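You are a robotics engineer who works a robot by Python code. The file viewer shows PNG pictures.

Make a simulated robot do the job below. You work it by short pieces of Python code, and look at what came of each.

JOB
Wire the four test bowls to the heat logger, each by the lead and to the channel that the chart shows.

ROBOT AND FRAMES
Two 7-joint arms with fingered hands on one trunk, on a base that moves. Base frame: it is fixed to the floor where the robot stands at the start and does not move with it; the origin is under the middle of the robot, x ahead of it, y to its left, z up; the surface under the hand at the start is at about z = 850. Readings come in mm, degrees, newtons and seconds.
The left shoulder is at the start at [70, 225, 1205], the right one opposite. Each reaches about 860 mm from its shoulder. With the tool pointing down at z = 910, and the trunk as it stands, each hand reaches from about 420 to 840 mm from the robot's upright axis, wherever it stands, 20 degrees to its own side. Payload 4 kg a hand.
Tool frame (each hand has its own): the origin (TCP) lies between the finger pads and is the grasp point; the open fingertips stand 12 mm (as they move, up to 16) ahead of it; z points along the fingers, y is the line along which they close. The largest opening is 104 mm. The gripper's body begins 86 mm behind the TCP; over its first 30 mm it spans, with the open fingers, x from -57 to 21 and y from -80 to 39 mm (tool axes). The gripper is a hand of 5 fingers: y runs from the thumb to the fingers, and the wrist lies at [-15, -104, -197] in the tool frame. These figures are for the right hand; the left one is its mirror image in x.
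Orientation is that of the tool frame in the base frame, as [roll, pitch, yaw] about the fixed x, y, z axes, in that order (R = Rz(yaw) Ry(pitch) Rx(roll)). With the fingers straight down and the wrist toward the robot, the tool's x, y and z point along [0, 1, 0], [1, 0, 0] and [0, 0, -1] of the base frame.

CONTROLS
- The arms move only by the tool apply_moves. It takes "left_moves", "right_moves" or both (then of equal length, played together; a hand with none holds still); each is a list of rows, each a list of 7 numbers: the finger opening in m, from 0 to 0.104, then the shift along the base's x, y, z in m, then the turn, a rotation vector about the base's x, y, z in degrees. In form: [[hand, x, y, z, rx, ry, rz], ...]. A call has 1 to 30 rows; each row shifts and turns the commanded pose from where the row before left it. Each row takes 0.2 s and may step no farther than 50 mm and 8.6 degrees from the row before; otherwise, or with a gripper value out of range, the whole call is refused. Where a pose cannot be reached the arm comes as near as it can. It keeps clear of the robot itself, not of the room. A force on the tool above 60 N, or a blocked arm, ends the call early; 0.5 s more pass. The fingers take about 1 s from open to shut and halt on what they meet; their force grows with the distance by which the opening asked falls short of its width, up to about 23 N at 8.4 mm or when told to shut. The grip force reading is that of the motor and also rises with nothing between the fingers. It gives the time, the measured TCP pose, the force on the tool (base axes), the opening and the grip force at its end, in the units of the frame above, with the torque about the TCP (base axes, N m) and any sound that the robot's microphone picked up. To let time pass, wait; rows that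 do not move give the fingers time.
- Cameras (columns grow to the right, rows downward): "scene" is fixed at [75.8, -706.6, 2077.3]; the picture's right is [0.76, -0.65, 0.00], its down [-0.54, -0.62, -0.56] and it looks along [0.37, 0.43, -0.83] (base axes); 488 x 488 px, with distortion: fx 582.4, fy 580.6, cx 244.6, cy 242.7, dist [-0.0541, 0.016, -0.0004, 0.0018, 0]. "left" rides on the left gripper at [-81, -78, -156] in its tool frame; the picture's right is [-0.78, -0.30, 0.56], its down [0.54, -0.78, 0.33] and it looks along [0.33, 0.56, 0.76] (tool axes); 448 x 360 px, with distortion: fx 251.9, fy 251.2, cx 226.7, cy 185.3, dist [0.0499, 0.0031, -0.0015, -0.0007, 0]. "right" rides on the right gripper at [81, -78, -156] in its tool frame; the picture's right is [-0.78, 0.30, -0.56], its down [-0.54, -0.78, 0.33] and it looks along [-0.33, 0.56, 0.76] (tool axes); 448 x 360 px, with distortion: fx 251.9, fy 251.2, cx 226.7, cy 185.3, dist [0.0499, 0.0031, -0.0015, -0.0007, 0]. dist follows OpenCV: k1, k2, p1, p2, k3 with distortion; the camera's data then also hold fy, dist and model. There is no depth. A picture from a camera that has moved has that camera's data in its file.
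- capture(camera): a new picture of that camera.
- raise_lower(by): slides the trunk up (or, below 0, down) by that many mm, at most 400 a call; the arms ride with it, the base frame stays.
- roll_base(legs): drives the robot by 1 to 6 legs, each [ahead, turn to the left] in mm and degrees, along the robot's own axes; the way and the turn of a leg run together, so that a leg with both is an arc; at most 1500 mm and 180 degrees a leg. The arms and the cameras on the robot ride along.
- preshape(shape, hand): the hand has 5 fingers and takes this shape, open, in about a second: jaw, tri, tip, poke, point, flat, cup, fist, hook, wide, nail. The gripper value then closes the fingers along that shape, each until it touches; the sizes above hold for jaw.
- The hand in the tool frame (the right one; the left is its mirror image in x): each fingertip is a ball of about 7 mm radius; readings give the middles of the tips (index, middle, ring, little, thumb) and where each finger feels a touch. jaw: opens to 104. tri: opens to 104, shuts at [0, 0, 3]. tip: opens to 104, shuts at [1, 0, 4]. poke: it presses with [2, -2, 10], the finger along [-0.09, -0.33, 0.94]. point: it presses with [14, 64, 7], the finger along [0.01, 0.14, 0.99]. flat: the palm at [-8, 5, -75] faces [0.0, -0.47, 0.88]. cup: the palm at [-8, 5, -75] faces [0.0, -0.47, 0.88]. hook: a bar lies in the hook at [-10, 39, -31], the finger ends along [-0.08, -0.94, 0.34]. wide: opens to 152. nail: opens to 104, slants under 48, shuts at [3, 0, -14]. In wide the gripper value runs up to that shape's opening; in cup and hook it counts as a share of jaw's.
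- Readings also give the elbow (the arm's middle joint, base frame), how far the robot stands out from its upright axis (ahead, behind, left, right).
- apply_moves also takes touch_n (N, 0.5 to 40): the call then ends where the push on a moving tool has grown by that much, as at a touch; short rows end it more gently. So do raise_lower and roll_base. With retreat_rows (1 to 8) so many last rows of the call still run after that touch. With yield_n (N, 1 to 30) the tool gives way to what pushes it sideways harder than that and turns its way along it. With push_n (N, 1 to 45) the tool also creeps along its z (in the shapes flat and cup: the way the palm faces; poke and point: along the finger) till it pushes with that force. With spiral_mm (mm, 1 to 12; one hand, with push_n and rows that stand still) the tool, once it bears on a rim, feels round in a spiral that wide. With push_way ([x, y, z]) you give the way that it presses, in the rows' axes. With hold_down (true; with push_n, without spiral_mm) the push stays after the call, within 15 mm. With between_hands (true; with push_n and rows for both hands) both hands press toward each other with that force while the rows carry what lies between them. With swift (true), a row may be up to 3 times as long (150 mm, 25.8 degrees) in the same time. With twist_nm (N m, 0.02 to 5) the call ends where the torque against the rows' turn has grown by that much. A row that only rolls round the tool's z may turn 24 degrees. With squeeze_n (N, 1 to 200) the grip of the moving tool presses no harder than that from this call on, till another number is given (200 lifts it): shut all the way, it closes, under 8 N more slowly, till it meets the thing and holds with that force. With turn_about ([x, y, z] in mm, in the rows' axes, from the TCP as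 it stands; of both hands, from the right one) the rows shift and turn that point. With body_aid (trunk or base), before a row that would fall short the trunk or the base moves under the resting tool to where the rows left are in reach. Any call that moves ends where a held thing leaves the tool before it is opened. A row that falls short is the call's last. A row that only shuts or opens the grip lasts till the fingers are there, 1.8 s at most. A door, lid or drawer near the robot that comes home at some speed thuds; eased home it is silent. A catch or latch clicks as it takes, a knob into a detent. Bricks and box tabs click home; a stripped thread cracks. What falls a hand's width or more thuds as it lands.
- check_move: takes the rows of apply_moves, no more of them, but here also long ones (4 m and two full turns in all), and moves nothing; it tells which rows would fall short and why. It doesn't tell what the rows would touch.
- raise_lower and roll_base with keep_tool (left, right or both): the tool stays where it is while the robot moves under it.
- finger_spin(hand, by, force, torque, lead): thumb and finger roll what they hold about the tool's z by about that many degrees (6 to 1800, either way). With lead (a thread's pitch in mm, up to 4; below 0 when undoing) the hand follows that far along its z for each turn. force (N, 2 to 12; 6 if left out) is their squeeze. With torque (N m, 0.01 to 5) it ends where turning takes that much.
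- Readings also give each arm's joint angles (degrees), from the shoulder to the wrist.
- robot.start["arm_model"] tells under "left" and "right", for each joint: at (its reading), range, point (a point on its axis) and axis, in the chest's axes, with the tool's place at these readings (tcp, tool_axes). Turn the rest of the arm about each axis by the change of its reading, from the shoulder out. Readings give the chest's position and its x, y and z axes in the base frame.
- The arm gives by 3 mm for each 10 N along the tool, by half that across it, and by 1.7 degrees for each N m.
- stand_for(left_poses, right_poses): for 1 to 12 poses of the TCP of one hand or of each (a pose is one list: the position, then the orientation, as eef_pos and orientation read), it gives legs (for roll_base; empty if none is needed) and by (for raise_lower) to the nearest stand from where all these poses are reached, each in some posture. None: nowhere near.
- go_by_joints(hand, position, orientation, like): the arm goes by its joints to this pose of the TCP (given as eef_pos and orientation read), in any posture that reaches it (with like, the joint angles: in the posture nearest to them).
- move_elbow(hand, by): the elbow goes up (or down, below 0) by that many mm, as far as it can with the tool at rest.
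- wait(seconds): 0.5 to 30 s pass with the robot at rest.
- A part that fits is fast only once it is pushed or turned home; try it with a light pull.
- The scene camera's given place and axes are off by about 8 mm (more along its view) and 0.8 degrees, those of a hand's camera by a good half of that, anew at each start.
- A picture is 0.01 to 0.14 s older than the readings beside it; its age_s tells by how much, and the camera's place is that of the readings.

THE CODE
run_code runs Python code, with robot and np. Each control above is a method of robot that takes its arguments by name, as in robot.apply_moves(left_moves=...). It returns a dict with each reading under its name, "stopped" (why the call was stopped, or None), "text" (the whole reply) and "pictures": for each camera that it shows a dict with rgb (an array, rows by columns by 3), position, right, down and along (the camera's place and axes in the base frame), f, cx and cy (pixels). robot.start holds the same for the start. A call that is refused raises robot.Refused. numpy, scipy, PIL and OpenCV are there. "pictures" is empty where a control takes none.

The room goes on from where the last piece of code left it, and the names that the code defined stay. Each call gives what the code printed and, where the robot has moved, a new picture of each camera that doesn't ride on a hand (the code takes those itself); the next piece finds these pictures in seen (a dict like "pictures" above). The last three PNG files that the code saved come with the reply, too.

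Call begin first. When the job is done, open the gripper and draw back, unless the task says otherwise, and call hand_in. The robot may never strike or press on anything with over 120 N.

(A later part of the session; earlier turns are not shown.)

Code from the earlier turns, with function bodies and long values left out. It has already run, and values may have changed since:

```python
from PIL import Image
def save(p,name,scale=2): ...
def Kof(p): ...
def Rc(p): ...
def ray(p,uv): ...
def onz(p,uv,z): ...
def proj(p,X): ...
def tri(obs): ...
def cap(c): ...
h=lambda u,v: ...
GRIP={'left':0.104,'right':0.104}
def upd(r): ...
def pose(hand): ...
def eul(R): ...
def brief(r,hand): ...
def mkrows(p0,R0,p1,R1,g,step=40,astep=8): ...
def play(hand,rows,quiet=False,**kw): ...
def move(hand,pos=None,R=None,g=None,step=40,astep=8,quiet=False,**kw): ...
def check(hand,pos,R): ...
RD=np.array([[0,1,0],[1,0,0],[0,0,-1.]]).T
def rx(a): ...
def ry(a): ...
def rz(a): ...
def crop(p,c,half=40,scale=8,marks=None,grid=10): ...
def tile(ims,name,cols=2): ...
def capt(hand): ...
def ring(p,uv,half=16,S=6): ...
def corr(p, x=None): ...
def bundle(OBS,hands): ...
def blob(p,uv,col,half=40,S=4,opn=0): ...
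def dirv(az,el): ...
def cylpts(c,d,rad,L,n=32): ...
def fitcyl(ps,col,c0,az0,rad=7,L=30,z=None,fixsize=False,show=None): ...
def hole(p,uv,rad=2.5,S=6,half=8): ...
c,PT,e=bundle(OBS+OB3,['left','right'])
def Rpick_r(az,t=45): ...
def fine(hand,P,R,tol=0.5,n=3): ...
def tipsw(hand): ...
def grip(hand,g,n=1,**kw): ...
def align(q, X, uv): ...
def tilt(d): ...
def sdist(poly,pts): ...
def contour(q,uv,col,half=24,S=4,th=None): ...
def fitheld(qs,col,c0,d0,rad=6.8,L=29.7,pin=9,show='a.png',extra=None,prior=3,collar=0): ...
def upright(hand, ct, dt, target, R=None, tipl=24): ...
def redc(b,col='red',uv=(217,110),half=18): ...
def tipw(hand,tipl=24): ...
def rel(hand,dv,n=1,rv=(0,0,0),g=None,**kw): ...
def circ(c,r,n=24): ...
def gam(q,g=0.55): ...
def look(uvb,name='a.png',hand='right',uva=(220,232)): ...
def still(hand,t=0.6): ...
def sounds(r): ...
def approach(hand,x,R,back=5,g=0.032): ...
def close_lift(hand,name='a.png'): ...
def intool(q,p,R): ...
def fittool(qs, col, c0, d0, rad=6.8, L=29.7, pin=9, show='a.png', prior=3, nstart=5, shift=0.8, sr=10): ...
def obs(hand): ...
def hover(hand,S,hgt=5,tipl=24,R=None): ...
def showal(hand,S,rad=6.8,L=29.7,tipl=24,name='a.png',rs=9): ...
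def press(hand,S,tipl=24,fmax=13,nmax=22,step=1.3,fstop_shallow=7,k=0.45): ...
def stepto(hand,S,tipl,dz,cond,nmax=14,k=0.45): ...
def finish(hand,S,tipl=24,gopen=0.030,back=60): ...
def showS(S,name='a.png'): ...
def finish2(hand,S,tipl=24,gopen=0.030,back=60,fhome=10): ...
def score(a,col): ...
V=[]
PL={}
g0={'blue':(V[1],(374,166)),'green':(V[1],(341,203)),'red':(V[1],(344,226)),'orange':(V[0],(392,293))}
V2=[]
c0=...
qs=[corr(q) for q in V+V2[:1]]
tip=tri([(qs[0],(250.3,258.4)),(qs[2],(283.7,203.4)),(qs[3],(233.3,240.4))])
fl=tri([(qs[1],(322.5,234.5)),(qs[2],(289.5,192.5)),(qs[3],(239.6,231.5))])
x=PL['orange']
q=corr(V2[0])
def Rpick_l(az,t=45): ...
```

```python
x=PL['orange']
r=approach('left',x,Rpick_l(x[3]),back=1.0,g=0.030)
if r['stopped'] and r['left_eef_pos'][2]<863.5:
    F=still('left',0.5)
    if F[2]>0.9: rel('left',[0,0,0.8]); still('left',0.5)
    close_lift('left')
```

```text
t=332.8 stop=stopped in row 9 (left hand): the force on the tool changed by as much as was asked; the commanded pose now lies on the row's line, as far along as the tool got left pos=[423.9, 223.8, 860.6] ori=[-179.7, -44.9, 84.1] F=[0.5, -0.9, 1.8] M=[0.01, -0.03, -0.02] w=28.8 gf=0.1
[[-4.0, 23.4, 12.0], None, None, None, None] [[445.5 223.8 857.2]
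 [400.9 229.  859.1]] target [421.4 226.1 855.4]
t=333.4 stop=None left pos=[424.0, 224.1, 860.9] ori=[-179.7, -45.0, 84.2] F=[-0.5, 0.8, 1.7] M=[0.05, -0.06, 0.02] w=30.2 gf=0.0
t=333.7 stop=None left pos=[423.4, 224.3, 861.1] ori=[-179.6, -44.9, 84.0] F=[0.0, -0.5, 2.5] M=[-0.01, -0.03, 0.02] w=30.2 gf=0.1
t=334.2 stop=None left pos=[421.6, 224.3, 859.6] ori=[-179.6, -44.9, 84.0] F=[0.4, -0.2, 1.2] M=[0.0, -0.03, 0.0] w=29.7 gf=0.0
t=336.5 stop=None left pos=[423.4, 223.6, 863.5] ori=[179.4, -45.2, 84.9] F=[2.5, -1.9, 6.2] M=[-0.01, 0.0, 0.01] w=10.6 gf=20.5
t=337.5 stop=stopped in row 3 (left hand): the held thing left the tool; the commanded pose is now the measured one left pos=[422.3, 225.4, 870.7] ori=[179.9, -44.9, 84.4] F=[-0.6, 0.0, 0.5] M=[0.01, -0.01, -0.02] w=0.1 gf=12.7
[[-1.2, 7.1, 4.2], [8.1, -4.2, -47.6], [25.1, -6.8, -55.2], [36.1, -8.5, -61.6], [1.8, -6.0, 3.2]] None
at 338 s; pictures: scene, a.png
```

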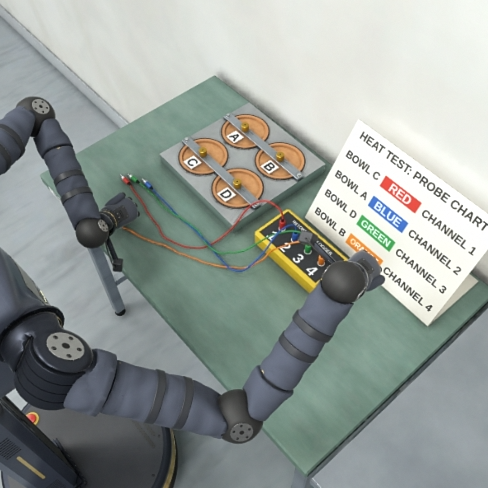

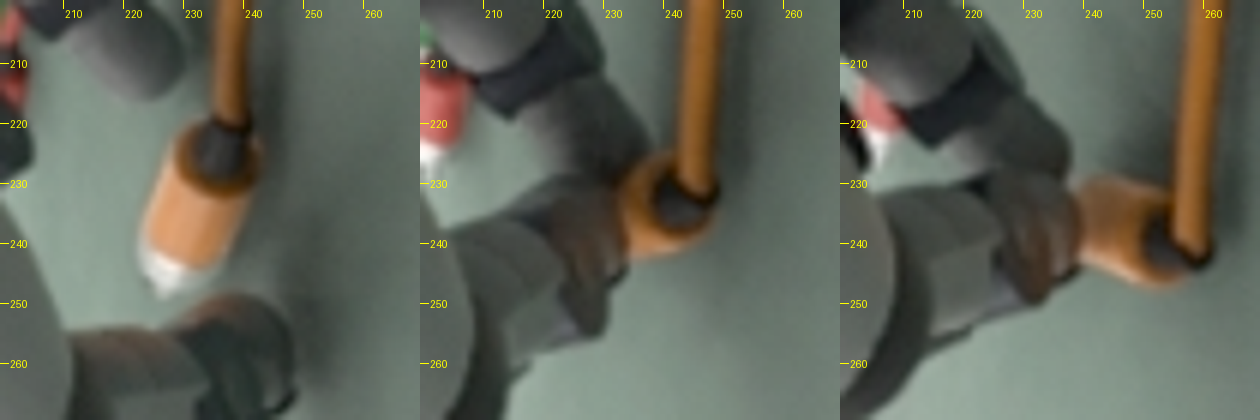

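```python
rel('left',[0,0,50],3,g=0.03)
move('left',[450,250,950],Rpick_l(90))
r=upd(robot.preshape(shape='nail',hand='left'))
ims=[]
for g in (0.045,0.032,0.022,0.012,0.004):
    r=grip('left',g,3,quiet=True); print(g,r['left_gripper_width'],r['left_fingertips'])
    ims.append(crop(gam(capt('left'),.7),(225,235),45,5))
tile(ims,'a.png',3)
```

```text
t=338.8 stop=None left pos=[423.8, 225.2, 922.0] ori=[179.8, -44.9, 84.7] F=[0.2, 0.3, 0.6] M=[0.02, 0.04, 0.03] w=30.6 gf=0.1
t=339.7 stop=None left pos=[448.4, 250.3, 948.4] ori=[179.8, -45.0, 89.8] F=[0.5, -0.1, -0.1] M=[-0.03, -0.02, -0.01] w=30.4 gf=0.1
0.045 45.3 [[-0.9, 29.2, -14.0], [7.8, -4.3, -46.4], [24.0, -7.6, -56.6], [35.6, -8.0, -61.6], [-0.8, -29.4, -14.5]]
0.032 31.9 [[-2.7, 22.7, -13.5], [8.2, -4.2, -46.8], [24.0, -7.6, -56.6], [35.6, -8.0, -61.6], [-1.8, -23.9, -15.1]]
0.022 22.0 [[-2.9, 18.4, -13.7], [8.2, -4.2, -46.8], [25.1, -7.3, -54.9], [35.6, -8.0, -61.6], [-1.7, -19.7, -15.6]]
0.012 11.2 [[-2.7, 13.2, -13.0], [8.2, -4.2, -46.8], [24.6, -7.4, -56.5], [37.0, -7.6, -61.9], [-2.9, -12.9, -15.1]]
0.004 4.0 [[-4.1, 8.5, -13.9], [8.2, -4.2, -46.8], [24.9, -6.9, -54.2], [35.5, -9.0, -62.0], [-2.8, -10.2, -14.9]]
at 348 s; pictures: scene, a.png
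```

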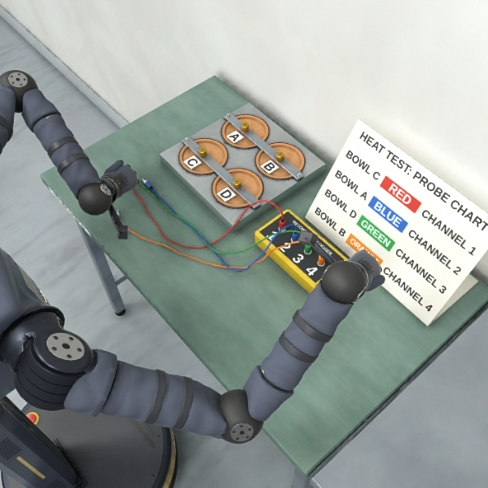

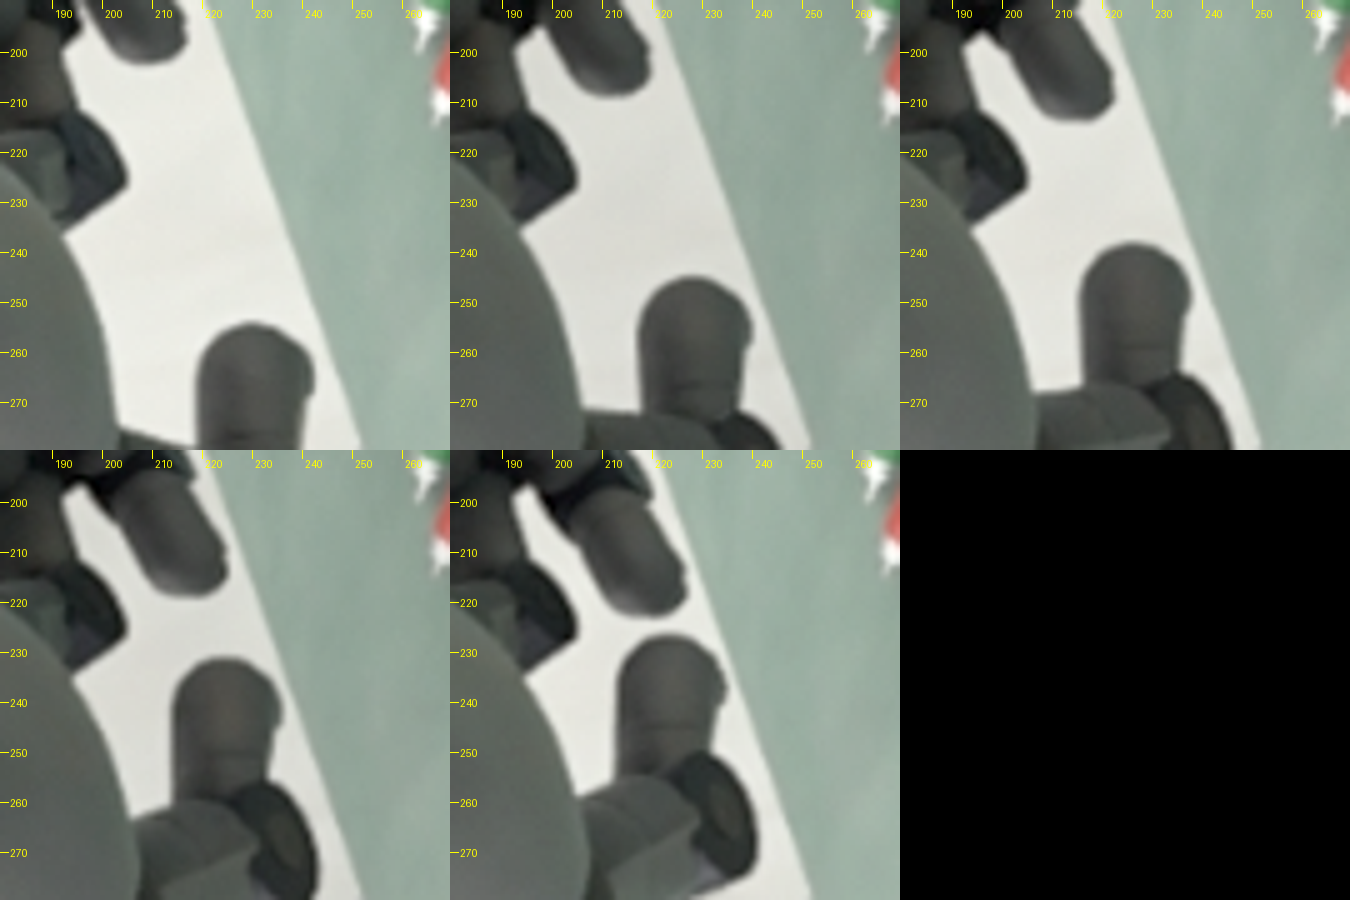

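```python
grip('left',0.035,2,quiet=True)
r=upd(robot.preshape(shape='tip',hand='left')); GRIP['left']=0.034
V2=[]
for P,R in [([460,300,935],rz(10)@RD),([460,320,940],rz(-25)@RD)]:
    r=move('left',P,R); upd(robot.wait(seconds=0.5)); V2.append(capt('left'))
PL['orange']=fitcyl(V2,'orange',PL['orange'][:3],60,rad=5.8,L=21.4,z=855.3,fixsize=True,show='a.png')
tile([Image.fromarray(p['rgb']) for p in V2],'b.png')
```

```text
t=351.8 stop=None left pos=[460.2, 301.5, 935.9] ori=[-179.8, -0.2, 99.8] F=[0.0, 0.6, 0.1] M=[0.01, 0.0, 0.0] w=32.5 gf=0.1
t=353.7 stop=None left pos=[460.3, 319.0, 940.1] ori=[-179.8, 0.3, 65.1] F=[-0.6, -0.4, -0.8] M=[-0.01, -0.03, 0.01] w=33.9 gf=0.0
orange [414.6 230.5 855.3  48.5   5.8  21.4] n 2 rms [1.3, 1.6]
at 354 s; pictures: scene, a.png, b.png
```

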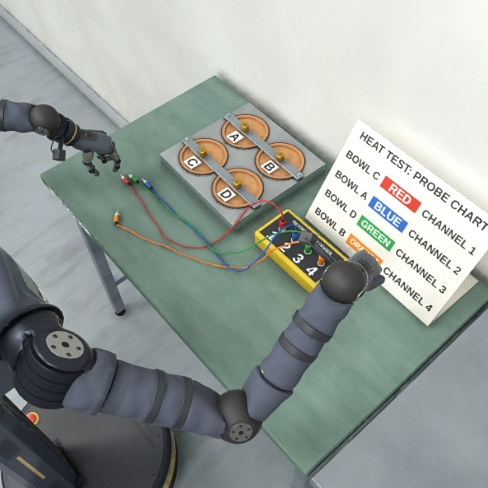

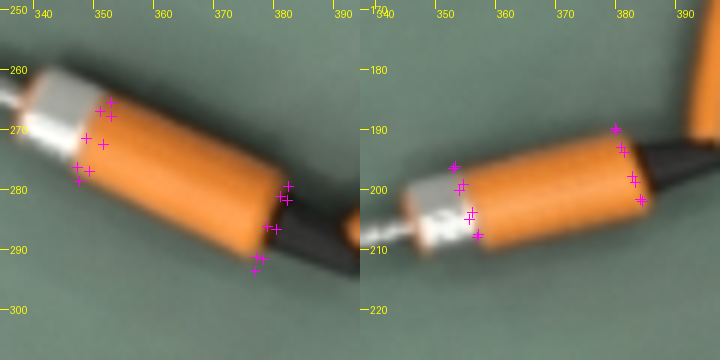

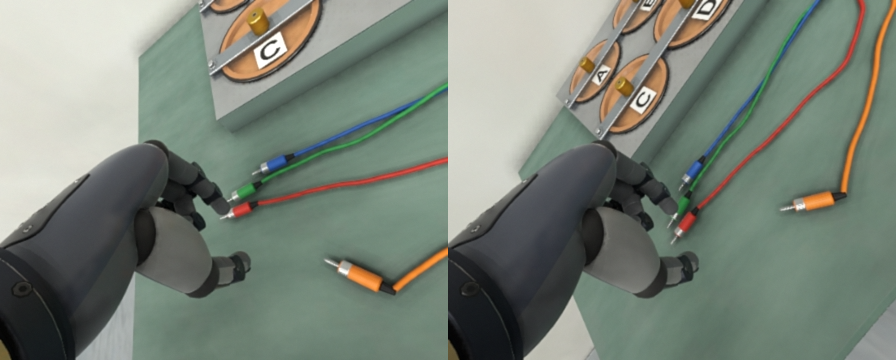

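```python
x=PL['orange']
r=upd(robot.raise_lower(by=60)); brief(r,'left')
print(check('left',x[:3]+[0,-3,4],Rpick_l(x[3])))
r=approach('left',x,Rpick_l(x[3]),back=1.0,g=0.028)
F=still('left',0.5)
a0=capt('left')
r=grip('left',0.019,3); print(r['left_fingertips'],r.get('left_touch'))
a1=capt('left')
tile([crop(gam(q,.7),(232,235),35,7) for q in (a0,a1)],'a.png',3)
```

```text
t=355.5 stop=None left pos=[459.2, 318.6, 999.1] ori=[-179.7, 0.2, 65.2] F=[0.1, 0.4, 0.1] M=[-0.02, 0.0, 0.03] w=33.9 gf=0.0
every row is in reach
left fingertips at the last pose, as now bent (base frame): [[434.0, 214.0, 858.0], [393.0, 211.0, 900.0], [395.0, 217.0, 917.0], [396.0, 220.0, 930.0], [397.0, 246.0, 858.0]]
t=361.1 stop=stopped in row 7 (left hand): the force on the tool changed by as much as was asked; the commanded pose now lies on the row's line, as far along as the tool got left pos=[414.4, 229.8, 860.7] ori=[-179.4, -44.9, 48.1] F=[-0.9, 1.4, 1.1] M=[-0.01, -0.02, 0.03] w=25.3 gf=0.0
[[-2.2, 22.9, 13.0], None, None, None, None] [[432.5 217.7 857.7]
 [400.1 245.4 859.5]] target [414.  229.7 855.3]
t=361.6 stop=None left pos=[413.6, 230.4, 861.1] ori=[-179.4, -44.9, 48.1] F=[0.0, 0.4, -0.4] M=[0.05, 0.0, 0.01] w=26.5 gf=0.0
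t=362.9 stop=None left pos=[413.4, 230.1, 861.3] ori=[-179.4, -44.9, 48.1] F=[-0.3, 0.2, -0.1] M=[0.0, -0.03, 0.01] w=14.1 gf=1.5
[[-0.3, 12.2, 4.1], [8.8, -3.1, -54.1], [24.8, -6.6, -61.5], [37.3, -7.3, -66.7], [1.1, -12.0, 2.0]] [[-2.7, 8.7, 5.1], None, None, None, [-1.8, -4.8, 4.2]]
at 363 s; pictures: scene, a.png
```

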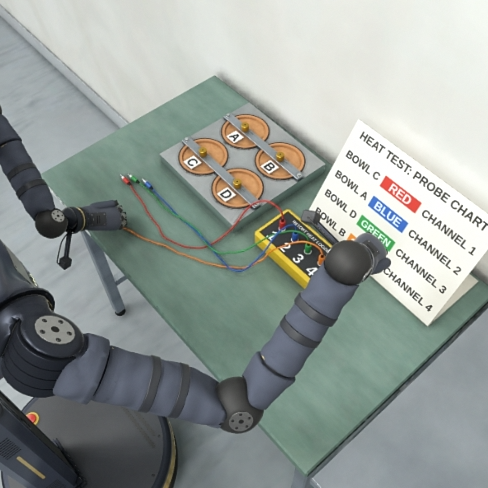

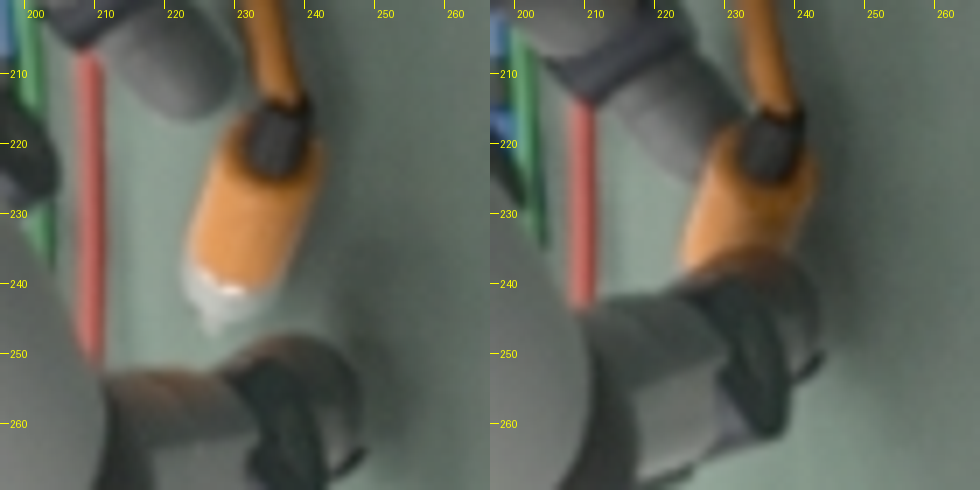

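```python
r=rel('left',[0,0,-1.5],1); print(r['left_fingertips'],r.get('left_touch'))
r=grip('left',0.0,3,squeeze_n=5); print(r['left_fingertips'],r.get('left_touch'))
a0=capt('left')
r=rel('left',[0,0,20],4); print(r['left_fingertips'],r.get('left_touch'))
a1=capt('left')
tile([crop(gam(q,.7),(232,235),35,7) for q in (a0,a1)],'a.png',3)
```

```text
t=363.6 stop=None left pos=[412.6, 229.6, 860.5] ori=[-179.8, -45.0, 48.4] F=[-1.2, 0.4, 5.3] M=[0.0, -0.07, -0.02] w=14.8 gf=0.1
[[-0.4, 13.0, 4.0], [8.0, -3.8, -50.1], [24.3, -6.5, -57.5], [36.7, -8.8, -63.4], [0.5, -15.6, 2.7]] [[-3.0, 13.6, 12.9], None, None, None, [-3.2, -19.2, 12.1]]
t=364.7 stop=None left pos=[412.6, 229.7, 861.8] ori=[-179.9, -45.0, 48.5] F=[0.1, -0.6, 4.3] M=[0.0, -0.07, -0.01] w=11.9 gf=5.3
[[-1.8, 12.0, 4.3], [7.9, -4.1, -55.4], [24.5, -5.2, -62.9], [37.3, -6.8, -68.6], [0.0, -11.4, 1.9]] [[-4.2, 10.8, 9.8], None, None, None, [-1.2, -5.3, 3.7]]
t=366.0 stop=None left pos=[413.4, 228.5, 879.5] ori=[-179.4, -44.8, 48.0] F=[0.6, 0.1, 0.0] M=[-0.03, 0.01, 0.02] w=9.9 gf=5.3
[[-0.8, 10.2, 3.5], [7.8, -3.6, -57.2], [25.1, -5.2, -63.7], [35.7, -6.0, -69.4], [0.2, -11.2, 3.1]] [[-2.0, 5.7, 4.0], None, None, None, [-1.1, -5.0, 3.9]]
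at 366 s; pictures: scene, a.png
```

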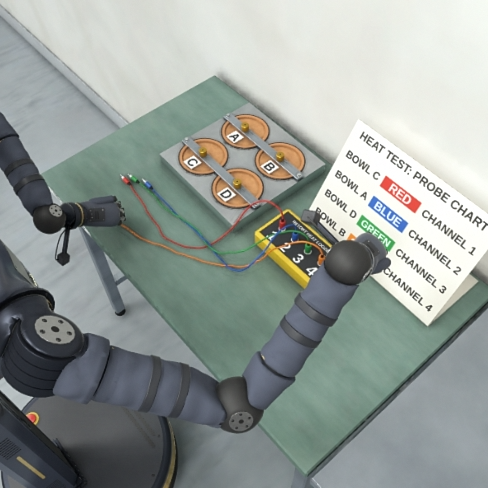

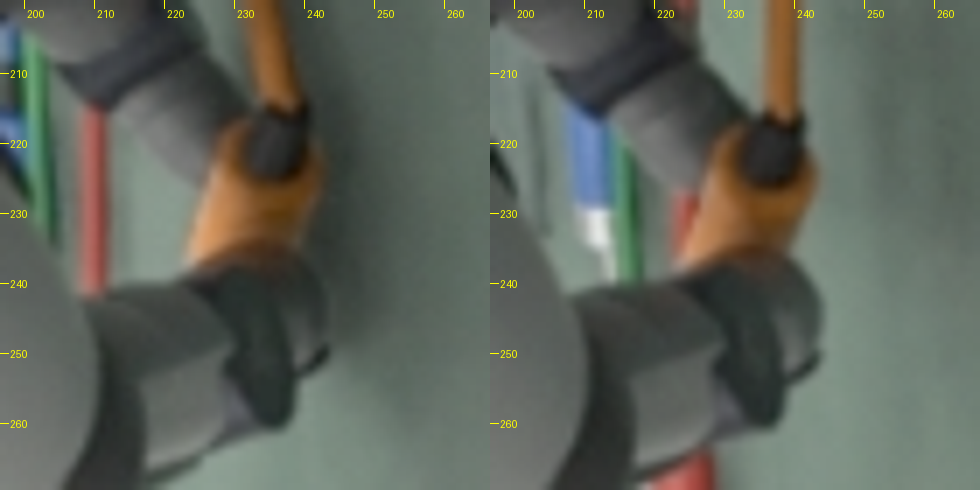

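```python
rel('left',[0,0,-8],2,quiet=True)
ims=[]
for sq in (9,13):
    r=grip('left',0.0,3,squeeze_n=sq,quiet=True); r=upd(robot.wait(seconds=1.5)); brief(r,'left'); print(r['left_fingertips'][0],r['left_fingertips'][4],r.get('left_touch'))
    ims.append(crop(gam(capt('left'),.7),(232,235),35,7))
tile(ims,'a.png',3)
```

```text
t=369.0 stop=None left pos=[413.3, 228.2, 871.5] ori=[-179.5, -45.0, 48.2] F=[0.6, 1.0, -0.3] M=[-0.01, 0.01, 0.04] w=10.7 gf=8.9
[-1.1, 11.7, 3.7] [0.1, -9.6, 1.7] [[-2.1, 6.4, 3.6], None, None, None, [-1.7, -5.1, 3.3]]
t=370.1 stop=stopped in row 3 (left hand): the held thing left the tool; the commanded pose is now the measured one left pos=[413.3, 228.2, 871.5] ori=[-179.5, -45.0, 48.2] F=[0.3, 0.9, 0.4] M=[0.01, 0.02, -0.01] w=0.0 gf=1.6
t=371.8 stop=None left pos=[413.3, 228.1, 871.5] ori=[-179.5, -45.0, 48.2] F=[0.5, -0.4, -0.6] M=[-0.03, 0.04, -0.03] w=0.0 gf=12.7
[-1.6, 6.9, 3.4] [2.1, -3.3, 2.5] None
at 372 s; pictures: scene, a.png
```

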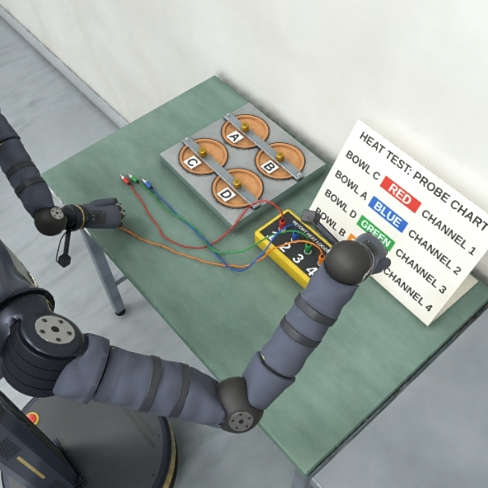

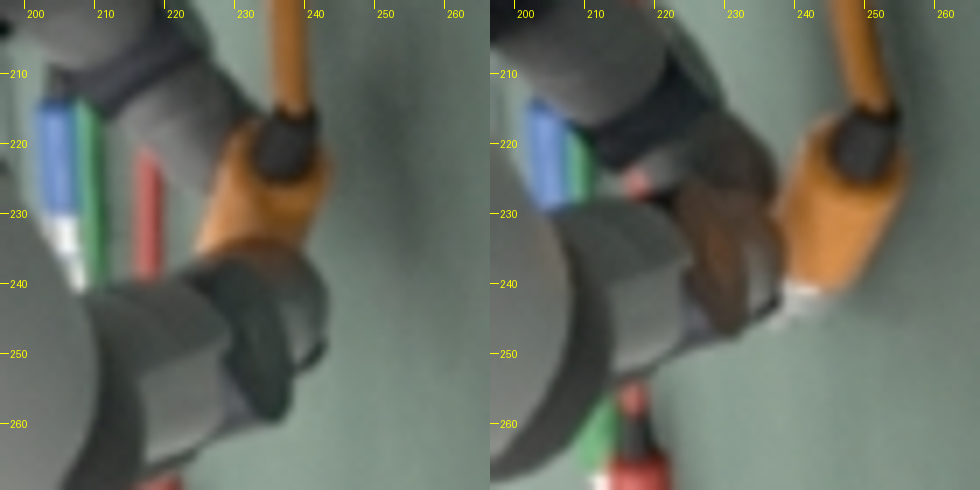

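```python
rel('left',[0,0,50],3,g=0.03,quiet=True)
V2=[]
for P,R in [([455,300,935],rz(5)@RD),([460,320,940],rz(-25)@RD)]:
    r=move('left',P,R,quiet=True); upd(robot.wait(seconds=0.5)); V2.append(capt('left'))
PL['orange']=fitcyl(V2,'orange',PL['orange'][:3],50,rad=5.8,L=21.4,z=855.3,fixsize=True,show='b.png')
def lightpick(hand,x,R,back=1.0,g=0.028,sq=5):
    r=approach(hand,x,R,back=back,g=g)
    if not(r['stopped'] and r[hand+'_eef_pos'][2]<863.5): print('bad touch'); return False
    a0=capt(hand)
    r=grip(hand,0.020,3,quiet=True); F=still(hand,0.5)
    for i in range(4):
        if F[2]>2.5: break
        rel(hand,[0,0,-0.8],1,quiet=True); F=still(hand,0.5)
    r=grip(hand,0.0,3,squeeze_n=sq); print(r[hand+'_fingertips'][0],r[hand+'_fingertips'][4],r.get(hand+'_touch'))
    a1=capt(hand)
    r=rel(hand,[0,0,20],4); print(r[hand+'_fingertips'][0],r[hand+'_fingertips'][4],r.get(hand+'_touch'))
    a2=capt(hand)
    tile([crop(gam(q,.7),(232,235),35,6) for q in (a0,a1,a2)],'a.png',3)
    return not r['stopped']
x=PL['orange']
lightpick('left',x,Rpick_l(x[3]))
```

```text
orange [411.9 230.7 855.3  47.8   5.8  21.4] n 2 rms [0.5, 0.8]
t=382.4 stop=stopped in row 6 (left hand): the force on the tool changed by as much as was asked; the commanded pose now lies on the row's line, as far along as the tool got left pos=[410.5, 229.0, 861.1] ori=[-179.8, -44.9, 47.5] F=[0.4, -0.4, 1.6] M=[0.03, -0.04, -0.06] w=25.7 gf=0.0
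[[-2.8, 22.9, 13.2], None, None, None, [-2.7, -24.6, 12.0]] [[428.1 217.  858.4]
 [395.2 244.3 858.3]] target [411.2 229.9 855.3]
t=384.2 stop=stopped in row 3 (left hand): the held thing left the tool; the commanded pose is now the measured one left pos=[410.5, 229.1, 861.1] ori=[-179.8, -44.9, 47.6] F=[0.1, -0.5, 1.5] M=[-0.03, -0.01, 0.0] w=21.7 gf=0.1
t=384.7 stop=None left pos=[410.5, 229.1, 861.0] ori=[-179.6, -44.9, 47.4] F=[-0.7, 0.6, 0.1] M=[-0.02, 0.01, -0.01] w=21.2 gf=0.0
t=385.8 stop=None left pos=[410.7, 228.8, 860.9] ori=[-179.8, -45.1, 47.6] F=[-0.2, 0.8, 3.4] M=[-0.01, -0.04, 0.01] w=20.1 gf=0.0
t=386.9 stop=None left pos=[412.1, 228.3, 861.0] ori=[-179.9, -45.2, 47.6] F=[1.0, -1.4, 3.7] M=[0.0, -0.1, -0.02] w=3.8 gf=4.7
[-1.3, 9.8, 4.4] [-0.5, -11.2, 2.8] [[-1.9, 9.5, 9.4], None, None, None, [-2.0, -6.7, 3.7]]
t=388.1 stop=None left pos=[411.3, 229.8, 880.7] ori=[-179.6, -44.9, 47.3] F=[0.4, 0.1, 0.4] M=[-0.03, -0.02, 0.02] w=0.0 gf=3.0
[-1.7, 9.7, 6.7] [0.7, -12.0, 3.9] [[-0.6, 4.4, 7.2], None, None, None, [-1.3, -6.9, 5.9]]
at 388 s; pictures: scene, b.png, a.png
```

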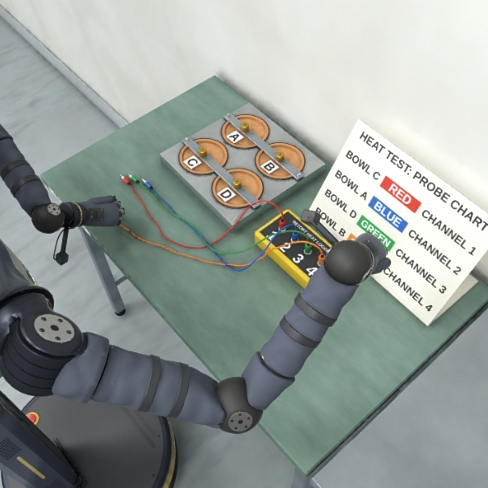

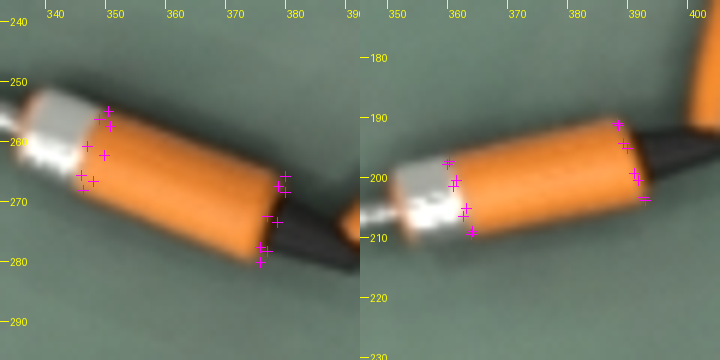

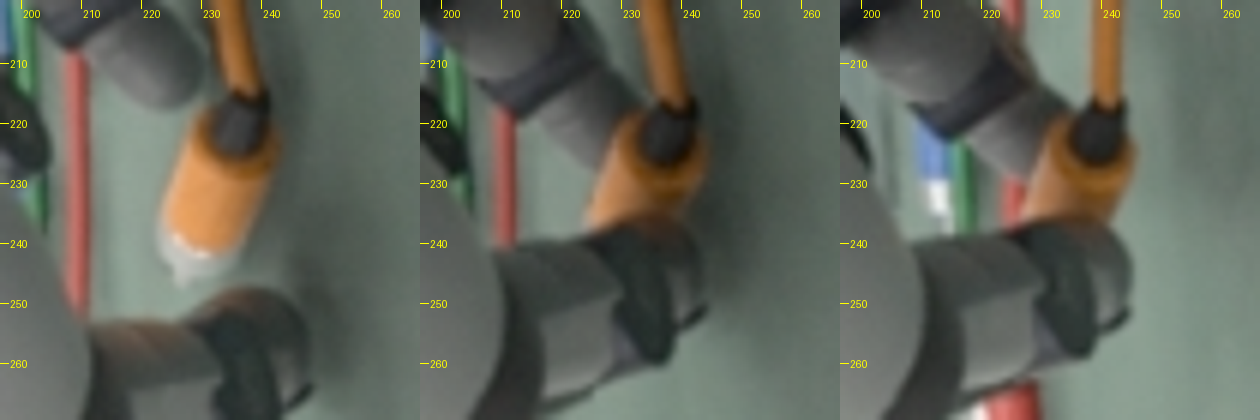

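```python
ims=[]
for sq in (6,7):
    r=grip('left',0.0,3,squeeze_n=sq,quiet=True); r=upd(robot.wait(seconds=1.5)); brief(r,'left'); print(r['left_fingertips'][0],r['left_fingertips'][4],r.get('left_touch'))
    ims.append(crop(gam(capt('left'),.7),(232,235),35,7))
tile(ims,'a.png',3)
```

```text
t=390.3 stop=None left pos=[412.0, 230.4, 880.0] ori=[-179.6, -44.9, 47.3] F=[-0.4, -0.1, -0.3] M=[0.0, 0.01, -0.03] w=0.0 gf=2.8
[-1.0, 8.7, 5.8] [0.7, -12.0, 3.9] [[-2.1, 5.2, 5.8], None, None, None, [-2.1, -6.2, 5.2]]
t=392.5 stop=None left pos=[412.0, 230.4, 880.0] ori=[-179.5, -44.9, 47.2] F=[-0.6, -0.4, -1.1] M=[-0.05, -0.02, -0.01] w=0.0 gf=3.2
[-1.0, 8.7, 5.8] [0.7, -12.0, 3.9] [[-2.3, 5.0, 5.8], None, None, None, [-1.6, -5.8, 5.1]]
at 393 s; pictures: scene, a.png
```

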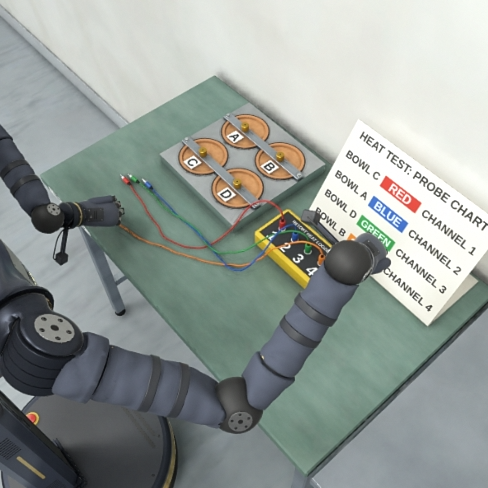

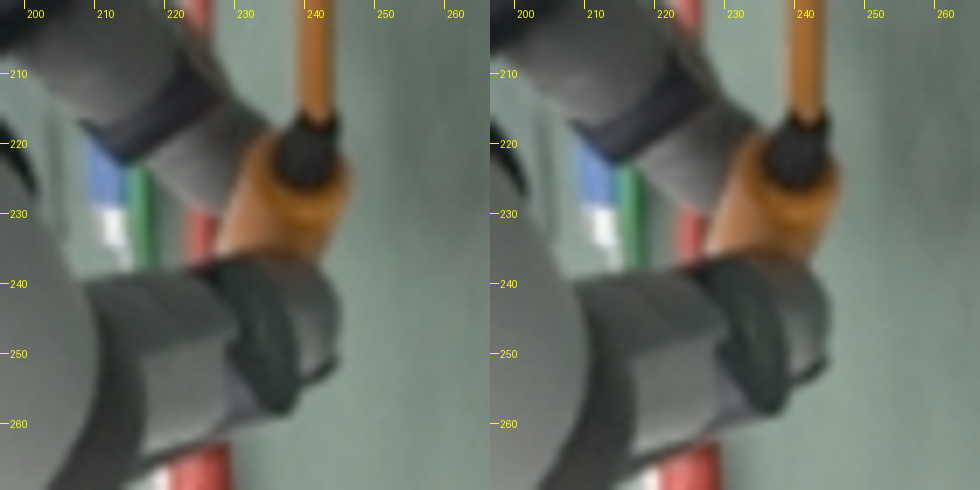

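```python
r=rel('left',[0,0,-14],3,quiet=True)
r=rel('left',[0,0,-6],5,touch_n=1.5)
r=grip('left',0.028,3)
rel('left',[0,0,50],3,quiet=True)
V2=[]
for P,R in [([455,300,935],rz(5)@RD),([460,320,940],rz(-25)@RD)]:
    r=move('left',P,R,quiet=True); upd(robot.wait(seconds=0.5)); V2.append(capt('left'))
PL['orange']=fitcyl(V2,'orange',PL['orange'][:3],50,rad=5.8,L=21.4,z=855.3,fixsize=True,show='b.png')
r=upd(robot.preshape(shape='nail',hand='left')); GRIP['left']=0.024
x=PL['orange']; R=Rpick_l(x[3]); d=dirv(x[3],0)
T=x[:3]+1.5*d-R@np.array([-2.6,0,-14.3])
print(T)
move('left',[T[0],T[1],920],R,quiet=True); move('left',[T[0],T[1],875],R,quiet=True); r=move('left',[T[0],T[1],857],R,step=6,touch_n=3)
if not r['stopped']: r=move('left',[T[0],T[1],843],R,step=1.5,touch_n=2.5)
print(r.get('left_touch'),r['left_fingertips'],tipsw('left'))
tile([crop(gam(capt('left'),.7),(225,240),45,7)],'a.png')
```

```text
t=394.9 stop=stopped in row 5 (left hand): the force on the tool changed by as much as was asked; the commanded pose now lies on the row's line, as far along as the tool got left pos=[411.3, 230.6, 864.0] ori=[-179.5, -44.9, 47.4] F=[0.1, 0.4, -0.2] M=[0.0, 0.0, 0.02] w=0.5 gf=3.8
t=396.7 stop=None left pos=[411.4, 230.5, 863.9] ori=[-179.5, -44.9, 47.4] F=[0.0, -0.5, -0.4] M=[-0.04, 0.0, 0.0] w=26.4 gf=0.0
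orange [411.9 231.  855.3  47.5   5.8  21.4] n 2 rms [1.1, 1.3]
[421.  241.  847.1]
t=407.2 stop=None left pos=[421.6, 240.4, 856.9] ori=[179.5, -44.9, 47.9] F=[-0.4, -0.5, -0.3] M=[0.04, 0.0, 0.02] w=24.6 gf=0.0
t=409.3 stop=stopped in row 8 (left hand): the force on the tool changed by as much as was asked; the commanded pose now lies on the row's line, as far along as the tool got left pos=[421.4, 240.5, 849.0] ori=[179.5, -44.8, 47.9] F=[-0.8, -1.0, 2.5] M=[0.02, 0.05, 0.01] w=24.1 gf=0.0
[None, None, None, None, [-7.7, -14.9, -8.0]] [[-1.0, 19.2, -14.7], [9.5, -2.9, -46.7], [24.7, -6.8, -56.9], [35.9, -7.9, -62.0], [-1.6, -19.8, -15.1]] [[428.1 219.4 858.8]
 [401.4 223.3 888.8]
 [400.9 228.7 906.7]
 [403.  232.7 918.2]
 [398.8 245.2 858.5]]
at 409 s; pictures: scene, b.png, a.png
```

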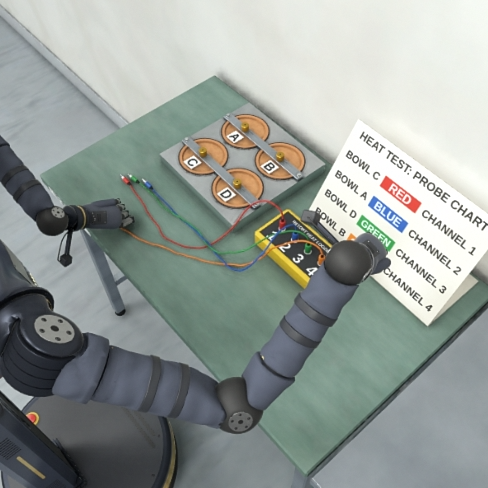

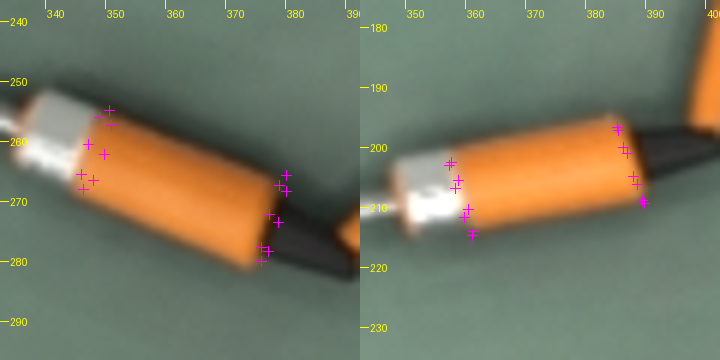

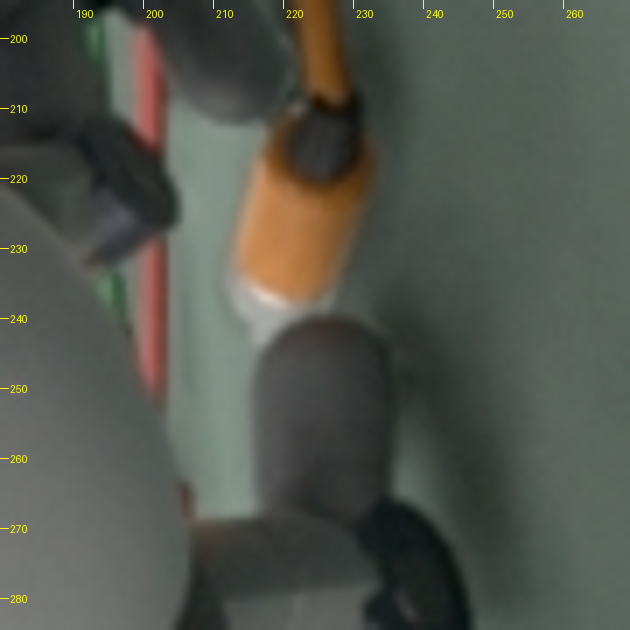

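```python
def tp(r,hand='left'): print(r[hand+'_fingertips'][0],r[hand+'_fingertips'][4],r.get(hand+'_touch'))
ims=[]
r=grip('left',0.0,3,squeeze_n=5); tp(r); ims.append(crop(gam(capt('left'),.7),(222,230),32,6))
r=rel('left',[0,0,11],3); tp(r); ims.append(crop(gam(capt('left'),.7),(222,230),32,6))
if not r['stopped']:
  for sq in (9,13,17):
    r=grip('left',0.0,3,squeeze_n=sq,quiet=True); st=r['stopped']; r=upd(robot.wait(seconds=1.5)); brief(r,'left'); tp(r)
    ims.append(crop(gam(capt('left'),.7),(222,230),32,6))
    if st: break
tile(ims,'a.png',3)
```

```text
t=410.6 stop=None left pos=[421.4, 241.4, 850.6] ori=[180.0, -45.0, 47.7] F=[0.9, 0.6, 2.7] M=[0.0, 0.0, 0.04] w=7.6 gf=4.7
[-3.8, 10.6, -13.7] [-2.7, -13.2, -15.0] [[-4.8, 5.3, -10.4], None, None, None, [-4.3, -6.9, -12.6]]
t=411.6 stop=None left pos=[420.6, 242.1, 860.1] ori=[-179.9, -44.8, 47.4] F=[-0.5, -0.5, -0.2] M=[0.0, 0.0, -0.01] w=6.2 gf=2.7
[-3.0, 8.9, -12.8] [-2.7, -13.2, -15.0] [[-3.0, 4.0, -11.7], None, None, None, [-3.2, -7.8, -11.9]]
t=413.9 stop=None left pos=[420.6, 242.0, 860.0] ori=[-179.8, -44.9, 47.4] F=[0.8, 0.4, 0.2] M=[-0.02, -0.02, 0.0] w=5.6 gf=3.8
[-3.9, 9.6, -12.9] [-2.7, -13.2, -15.0] [[-2.7, 3.2, -11.6], None, None, None, [-4.0, -8.0, -11.7]]
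t=416.1 stop=None left pos=[420.6, 242.0, 860.0] ori=[-179.8, -44.9, 47.4] F=[0.2, 0.3, -1.4] M=[0.01, 0.0, 0.03] w=5.8 gf=6.0
[-3.9, 9.6, -12.9] [-1.8, -13.5, -15.5] [[-1.7, 4.7, -10.9], None, None, None, [-3.2, -8.2, -12.4]]
t=418.3 stop=None left pos=[420.6, 242.0, 860.0] ori=[-179.8, -44.9, 47.4] F=[0.1, 0.4, 0.5] M=[-0.01, 0.03, 0.0] w=4.6 gf=7.7
[-4.9, 8.4, -12.6] [-2.4, -12.9, -14.6] [[-2.2, 3.9, -9.8], None, None, None, [-1.8, -7.9, -10.2]]
at 418 s; pictures: scene, a.png
```

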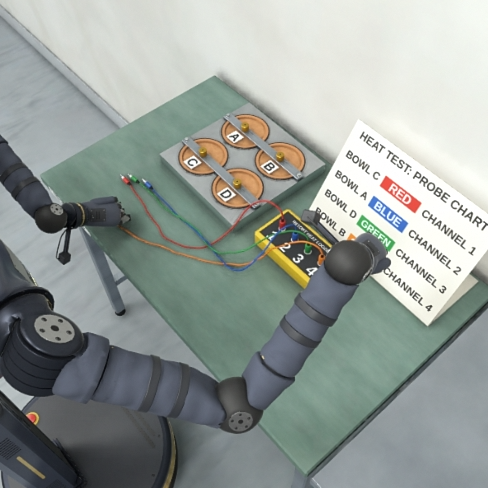

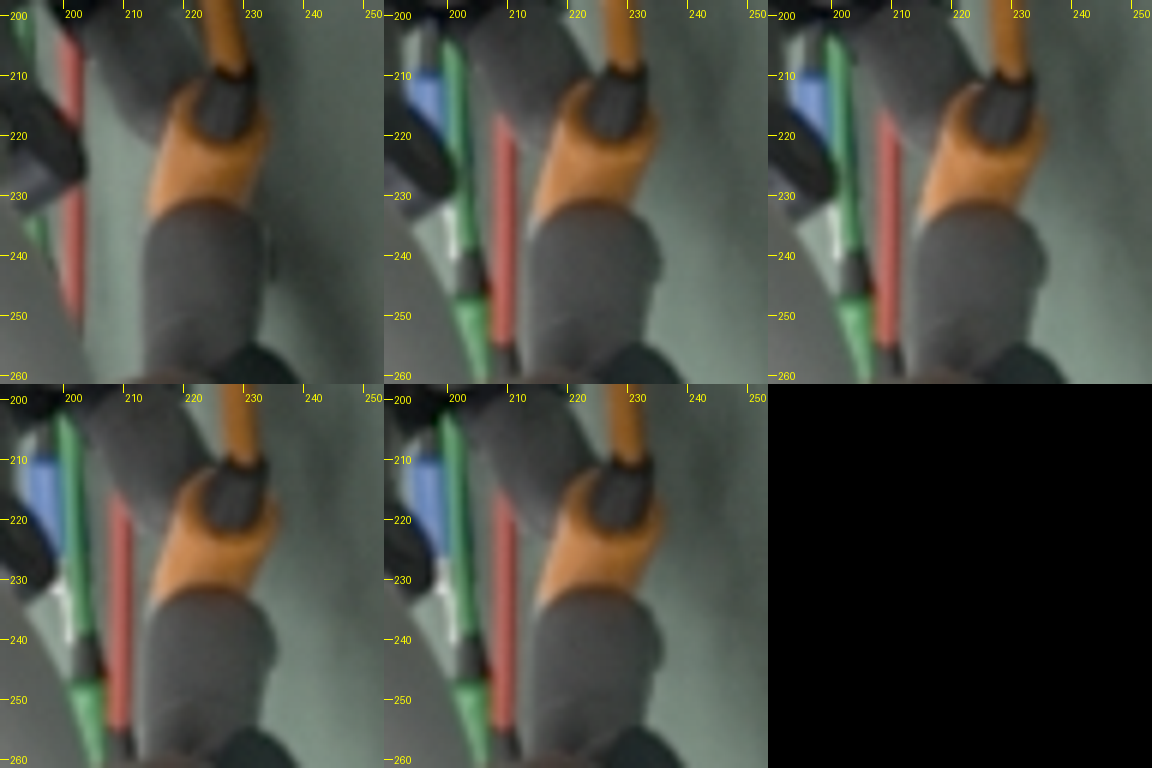

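```python
r=grip('left',0.0,1,squeeze_n=16,quiet=True)
r=move('left',[440,220,920],Rpick_l(60,35),step=12,astep=4); tp(r)
r=move('left',[470,170,975],Rpick_l(80,10),step=15,astep=4); tp(r)
r=move('right',[470,-280,1120],RD)
a=capt('left'); save(a,'a.png')
print(r['text'])
```

```text
t=420.3 stop=None left pos=[441.4, 220.1, 920.7] ori=[179.9, -35.1, 60.5] F=[0.1, 0.6, -0.1] M=[0.01, 0.02, 0.01] w=4.6 gf=7.6
[-4.9, 8.4, -12.6] [-2.4, -12.9, -14.6] [[-2.4, 3.4, -10.2], None, None, None, [-1.6, -8.1, -10.1]]
t=422.3 stop=None left pos=[469.0, 168.4, 975.7] ori=[-180.0, -10.4, 79.8] F=[-0.2, -0.6, -0.3] M=[0.01, 0.01, 0.07] w=4.7 gf=7.2
[-4.9, 8.4, -12.6] [-2.4, -12.9, -14.6] [[-1.6, 3.5, -10.3], None, None, None, [-2.4, -8.0, -9.6]]
t=423.8 stop=None right pos=[471.1, -279.4, 1120.9] ori=[-179.9, -0.1, 89.7] F=[0.1, 0.2, -0.4] M=[0.01, -0.01, -0.01] w=33.2 gf=0.0
time_s: 423.8
left_eef_pos: [469.0, 168.8, 975.3]
left_orientation: [-180.0, -10.3, 79.8]
left_ft_force: [-0.7, 0.2, -0.4]
left_moment: [0.02, -0.03, 0.03]
left_gripper_width: 5.4
left_grasp_force: 7.4
left_shape: nail
left_fingertips: [[-4.9, 8.4, -12.6], [8.1, -1.7, -59.1], [24.8, -4.7, -65.6], [37.1, -6.7, -70.6], [-4.2, -14.0, -15.7]]
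left_touch: [[-2.8, 2.8, -9.2], -, -, -, [-2.9, -8.0, -10.2]]
left_joint angles: [65.2, 50.2, -81.9, 129.2, 33.0, -85.3, 65.1]
left_elbow: [276.4, 465.8, 1169.2]
right_eef_pos: [471.1, -279.4, 1120.9]
right_orientation: [-179.9, -0.1, 89.7]
right_ft_force: [0.1, 0.2, -0.4]
right_moment: [0.01, -0.01, -0.01]
right_gripper_width: 33.2
right_grasp_force: 0.0
right_shape: tip
right_fingertips: [[-0.3, 23.2, 3.7], [-9.7, -3.5, -48.0], [-24.5, -7.7, -54.8], [-35.9, -8.2, -62.2], [0.0, -23.4, 3.3]]
right_joint angles: [42.4, 55.2, -19.6, 129.7, 55.2, -102.8, 43.8]
right_elbow: [215.7, -491.7, 1132.7]
right joints allow a turn about the tool's z of: [120.0, -220.0]
trunk travel left (down, up): [-758.0, 182.0]
robot x, y, heading: [-1.3, -0.2, -0.1]
stands out: [519.0, 270.0, 534.0, 573.0]
chest position: [0.4, -0.1, 1262.7]
chest axes: [[1.0, 0.0, -0.0002], [0.0, 1.0, -0.0003], [0.0002, 0.0003, 1.0]]
at 424 s; pictures: scene, a.png
```

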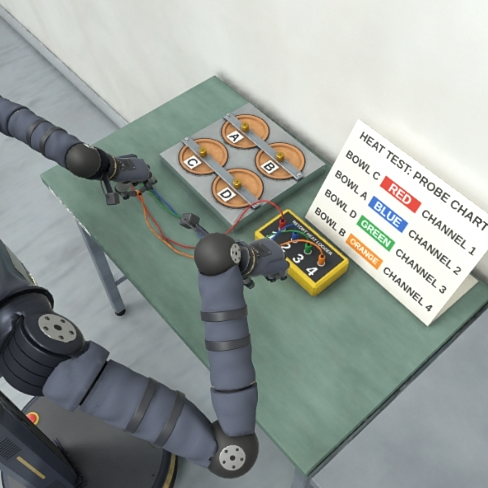

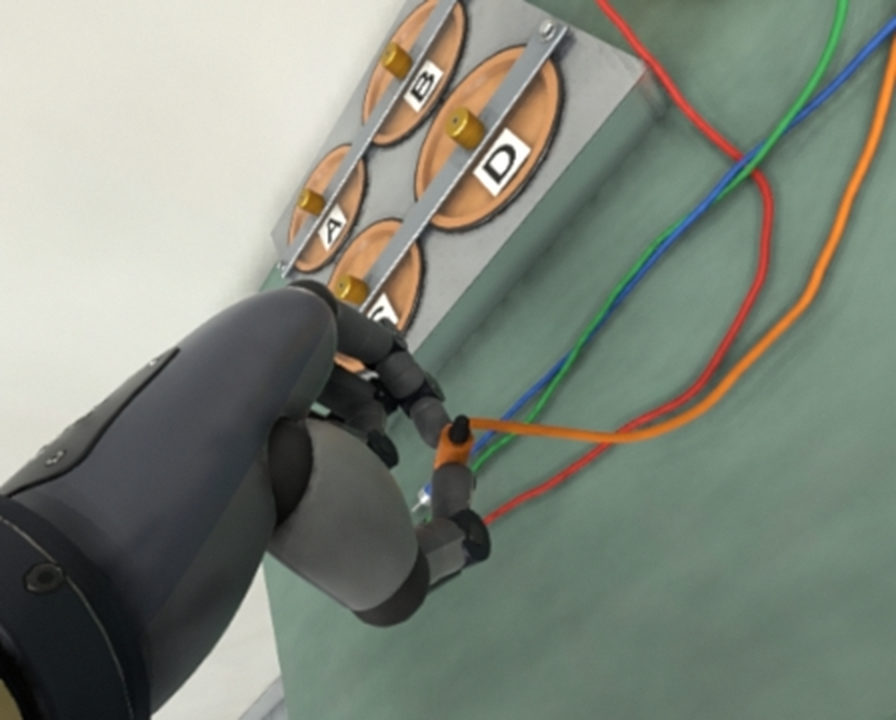

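```python
r=upd(robot.roll_base(legs=[[155,0]])); print(r['stopped'],r['robot x, y, heading'],r['stands out'],sounds(r)); brief(r,'left'); brief(r,'right')
r=upd(robot.raise_lower(by=-40)) if False else r
RIl=rz(30)@rx(-45)@RD
print(check('left',[660,90,980],RIl))
r=move('left',[660,90,980],RIl,step=15,astep=4); tp(r)
a=capt('left'); save(a,'a.png')
Ror=rz(60)@rx(-42)@RD
for P in ([570,-25,1030],[600,-60,1030],[770,-45,990]): print(P,check('right',P,Ror)[:200])
```

```text
None [148.2, 3.5, 0.5] [516.0, 270.0, 533.0, 573.0] []
t=425.3 stop=None left pos=[616.1, 171.9, 976.6] ori=[179.8, -10.4, 80.2] F=[-0.3, -1.0, 0.8] M=[0.01, -0.05, 0.04] w=5.4 gf=7.7
t=425.3 stop=None right pos=[621.9, -276.8, 1122.4] ori=[179.9, -0.3, 90.4] F=[0.0, 1.0, 0.3] M=[-0.01, -0.04, -0.01] w=33.2 gf=0.0
every row is in reach
left fingertips at the last pose, as now bent (base frame): [[666.0, 100.0, 990.0], [637.0, 131.0, 1014.0], [627.0, 143.0, 1007.0], [619.0, 154.0, 1002.0], [647.0, 90.0, 992.0]]
t=429.6 stop=None left pos=[664.0, 90.3, 979.1] ori=[179.9, 44.9, 119.7] F=[-0.3, -0.7, -0.3] M=[0.03, -0.02, -0.01] w=5.4 gf=7.1
[-4.9, 8.4, -12.6] [-3.1, -13.6, -15.0] [[-3.2, 2.9, -10.3], None, None, None, [-3.1, -8.5, -9.2]]
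[570, -25, 1030] every row is in reach
right fingertips at the last pose, as now bent (base frame): [[583.0, -7.0, 1027.0], [546.0, -16.0, 1072.0], [550.0, -22.0, 1088.0], [553.0, -25.0, 1101.0], [560.0, -46.0, 1028.0
[600, -60, 1030] every row is in reach
right fingertips at the last pose, as now bent (base frame): [[613.0, -42.0, 1027.0], [576.0, -51.0, 1072.0], [580.0, -57.0, 1088.0], [583.0, -60.0, 1101.0], [590.0, -81.0, 1028.
[770, -45, 990] every row is in reach
right fingertips at the last pose, as now bent (base frame): [[783.0, -27.0, 987.0], [746.0, -36.0, 1032.0], [750.0, -42.0, 1048.0], [753.0, -45.0, 1061.0], [760.0, -66.0, 988.0]
at 430 s; pictures: scene, a.png
```

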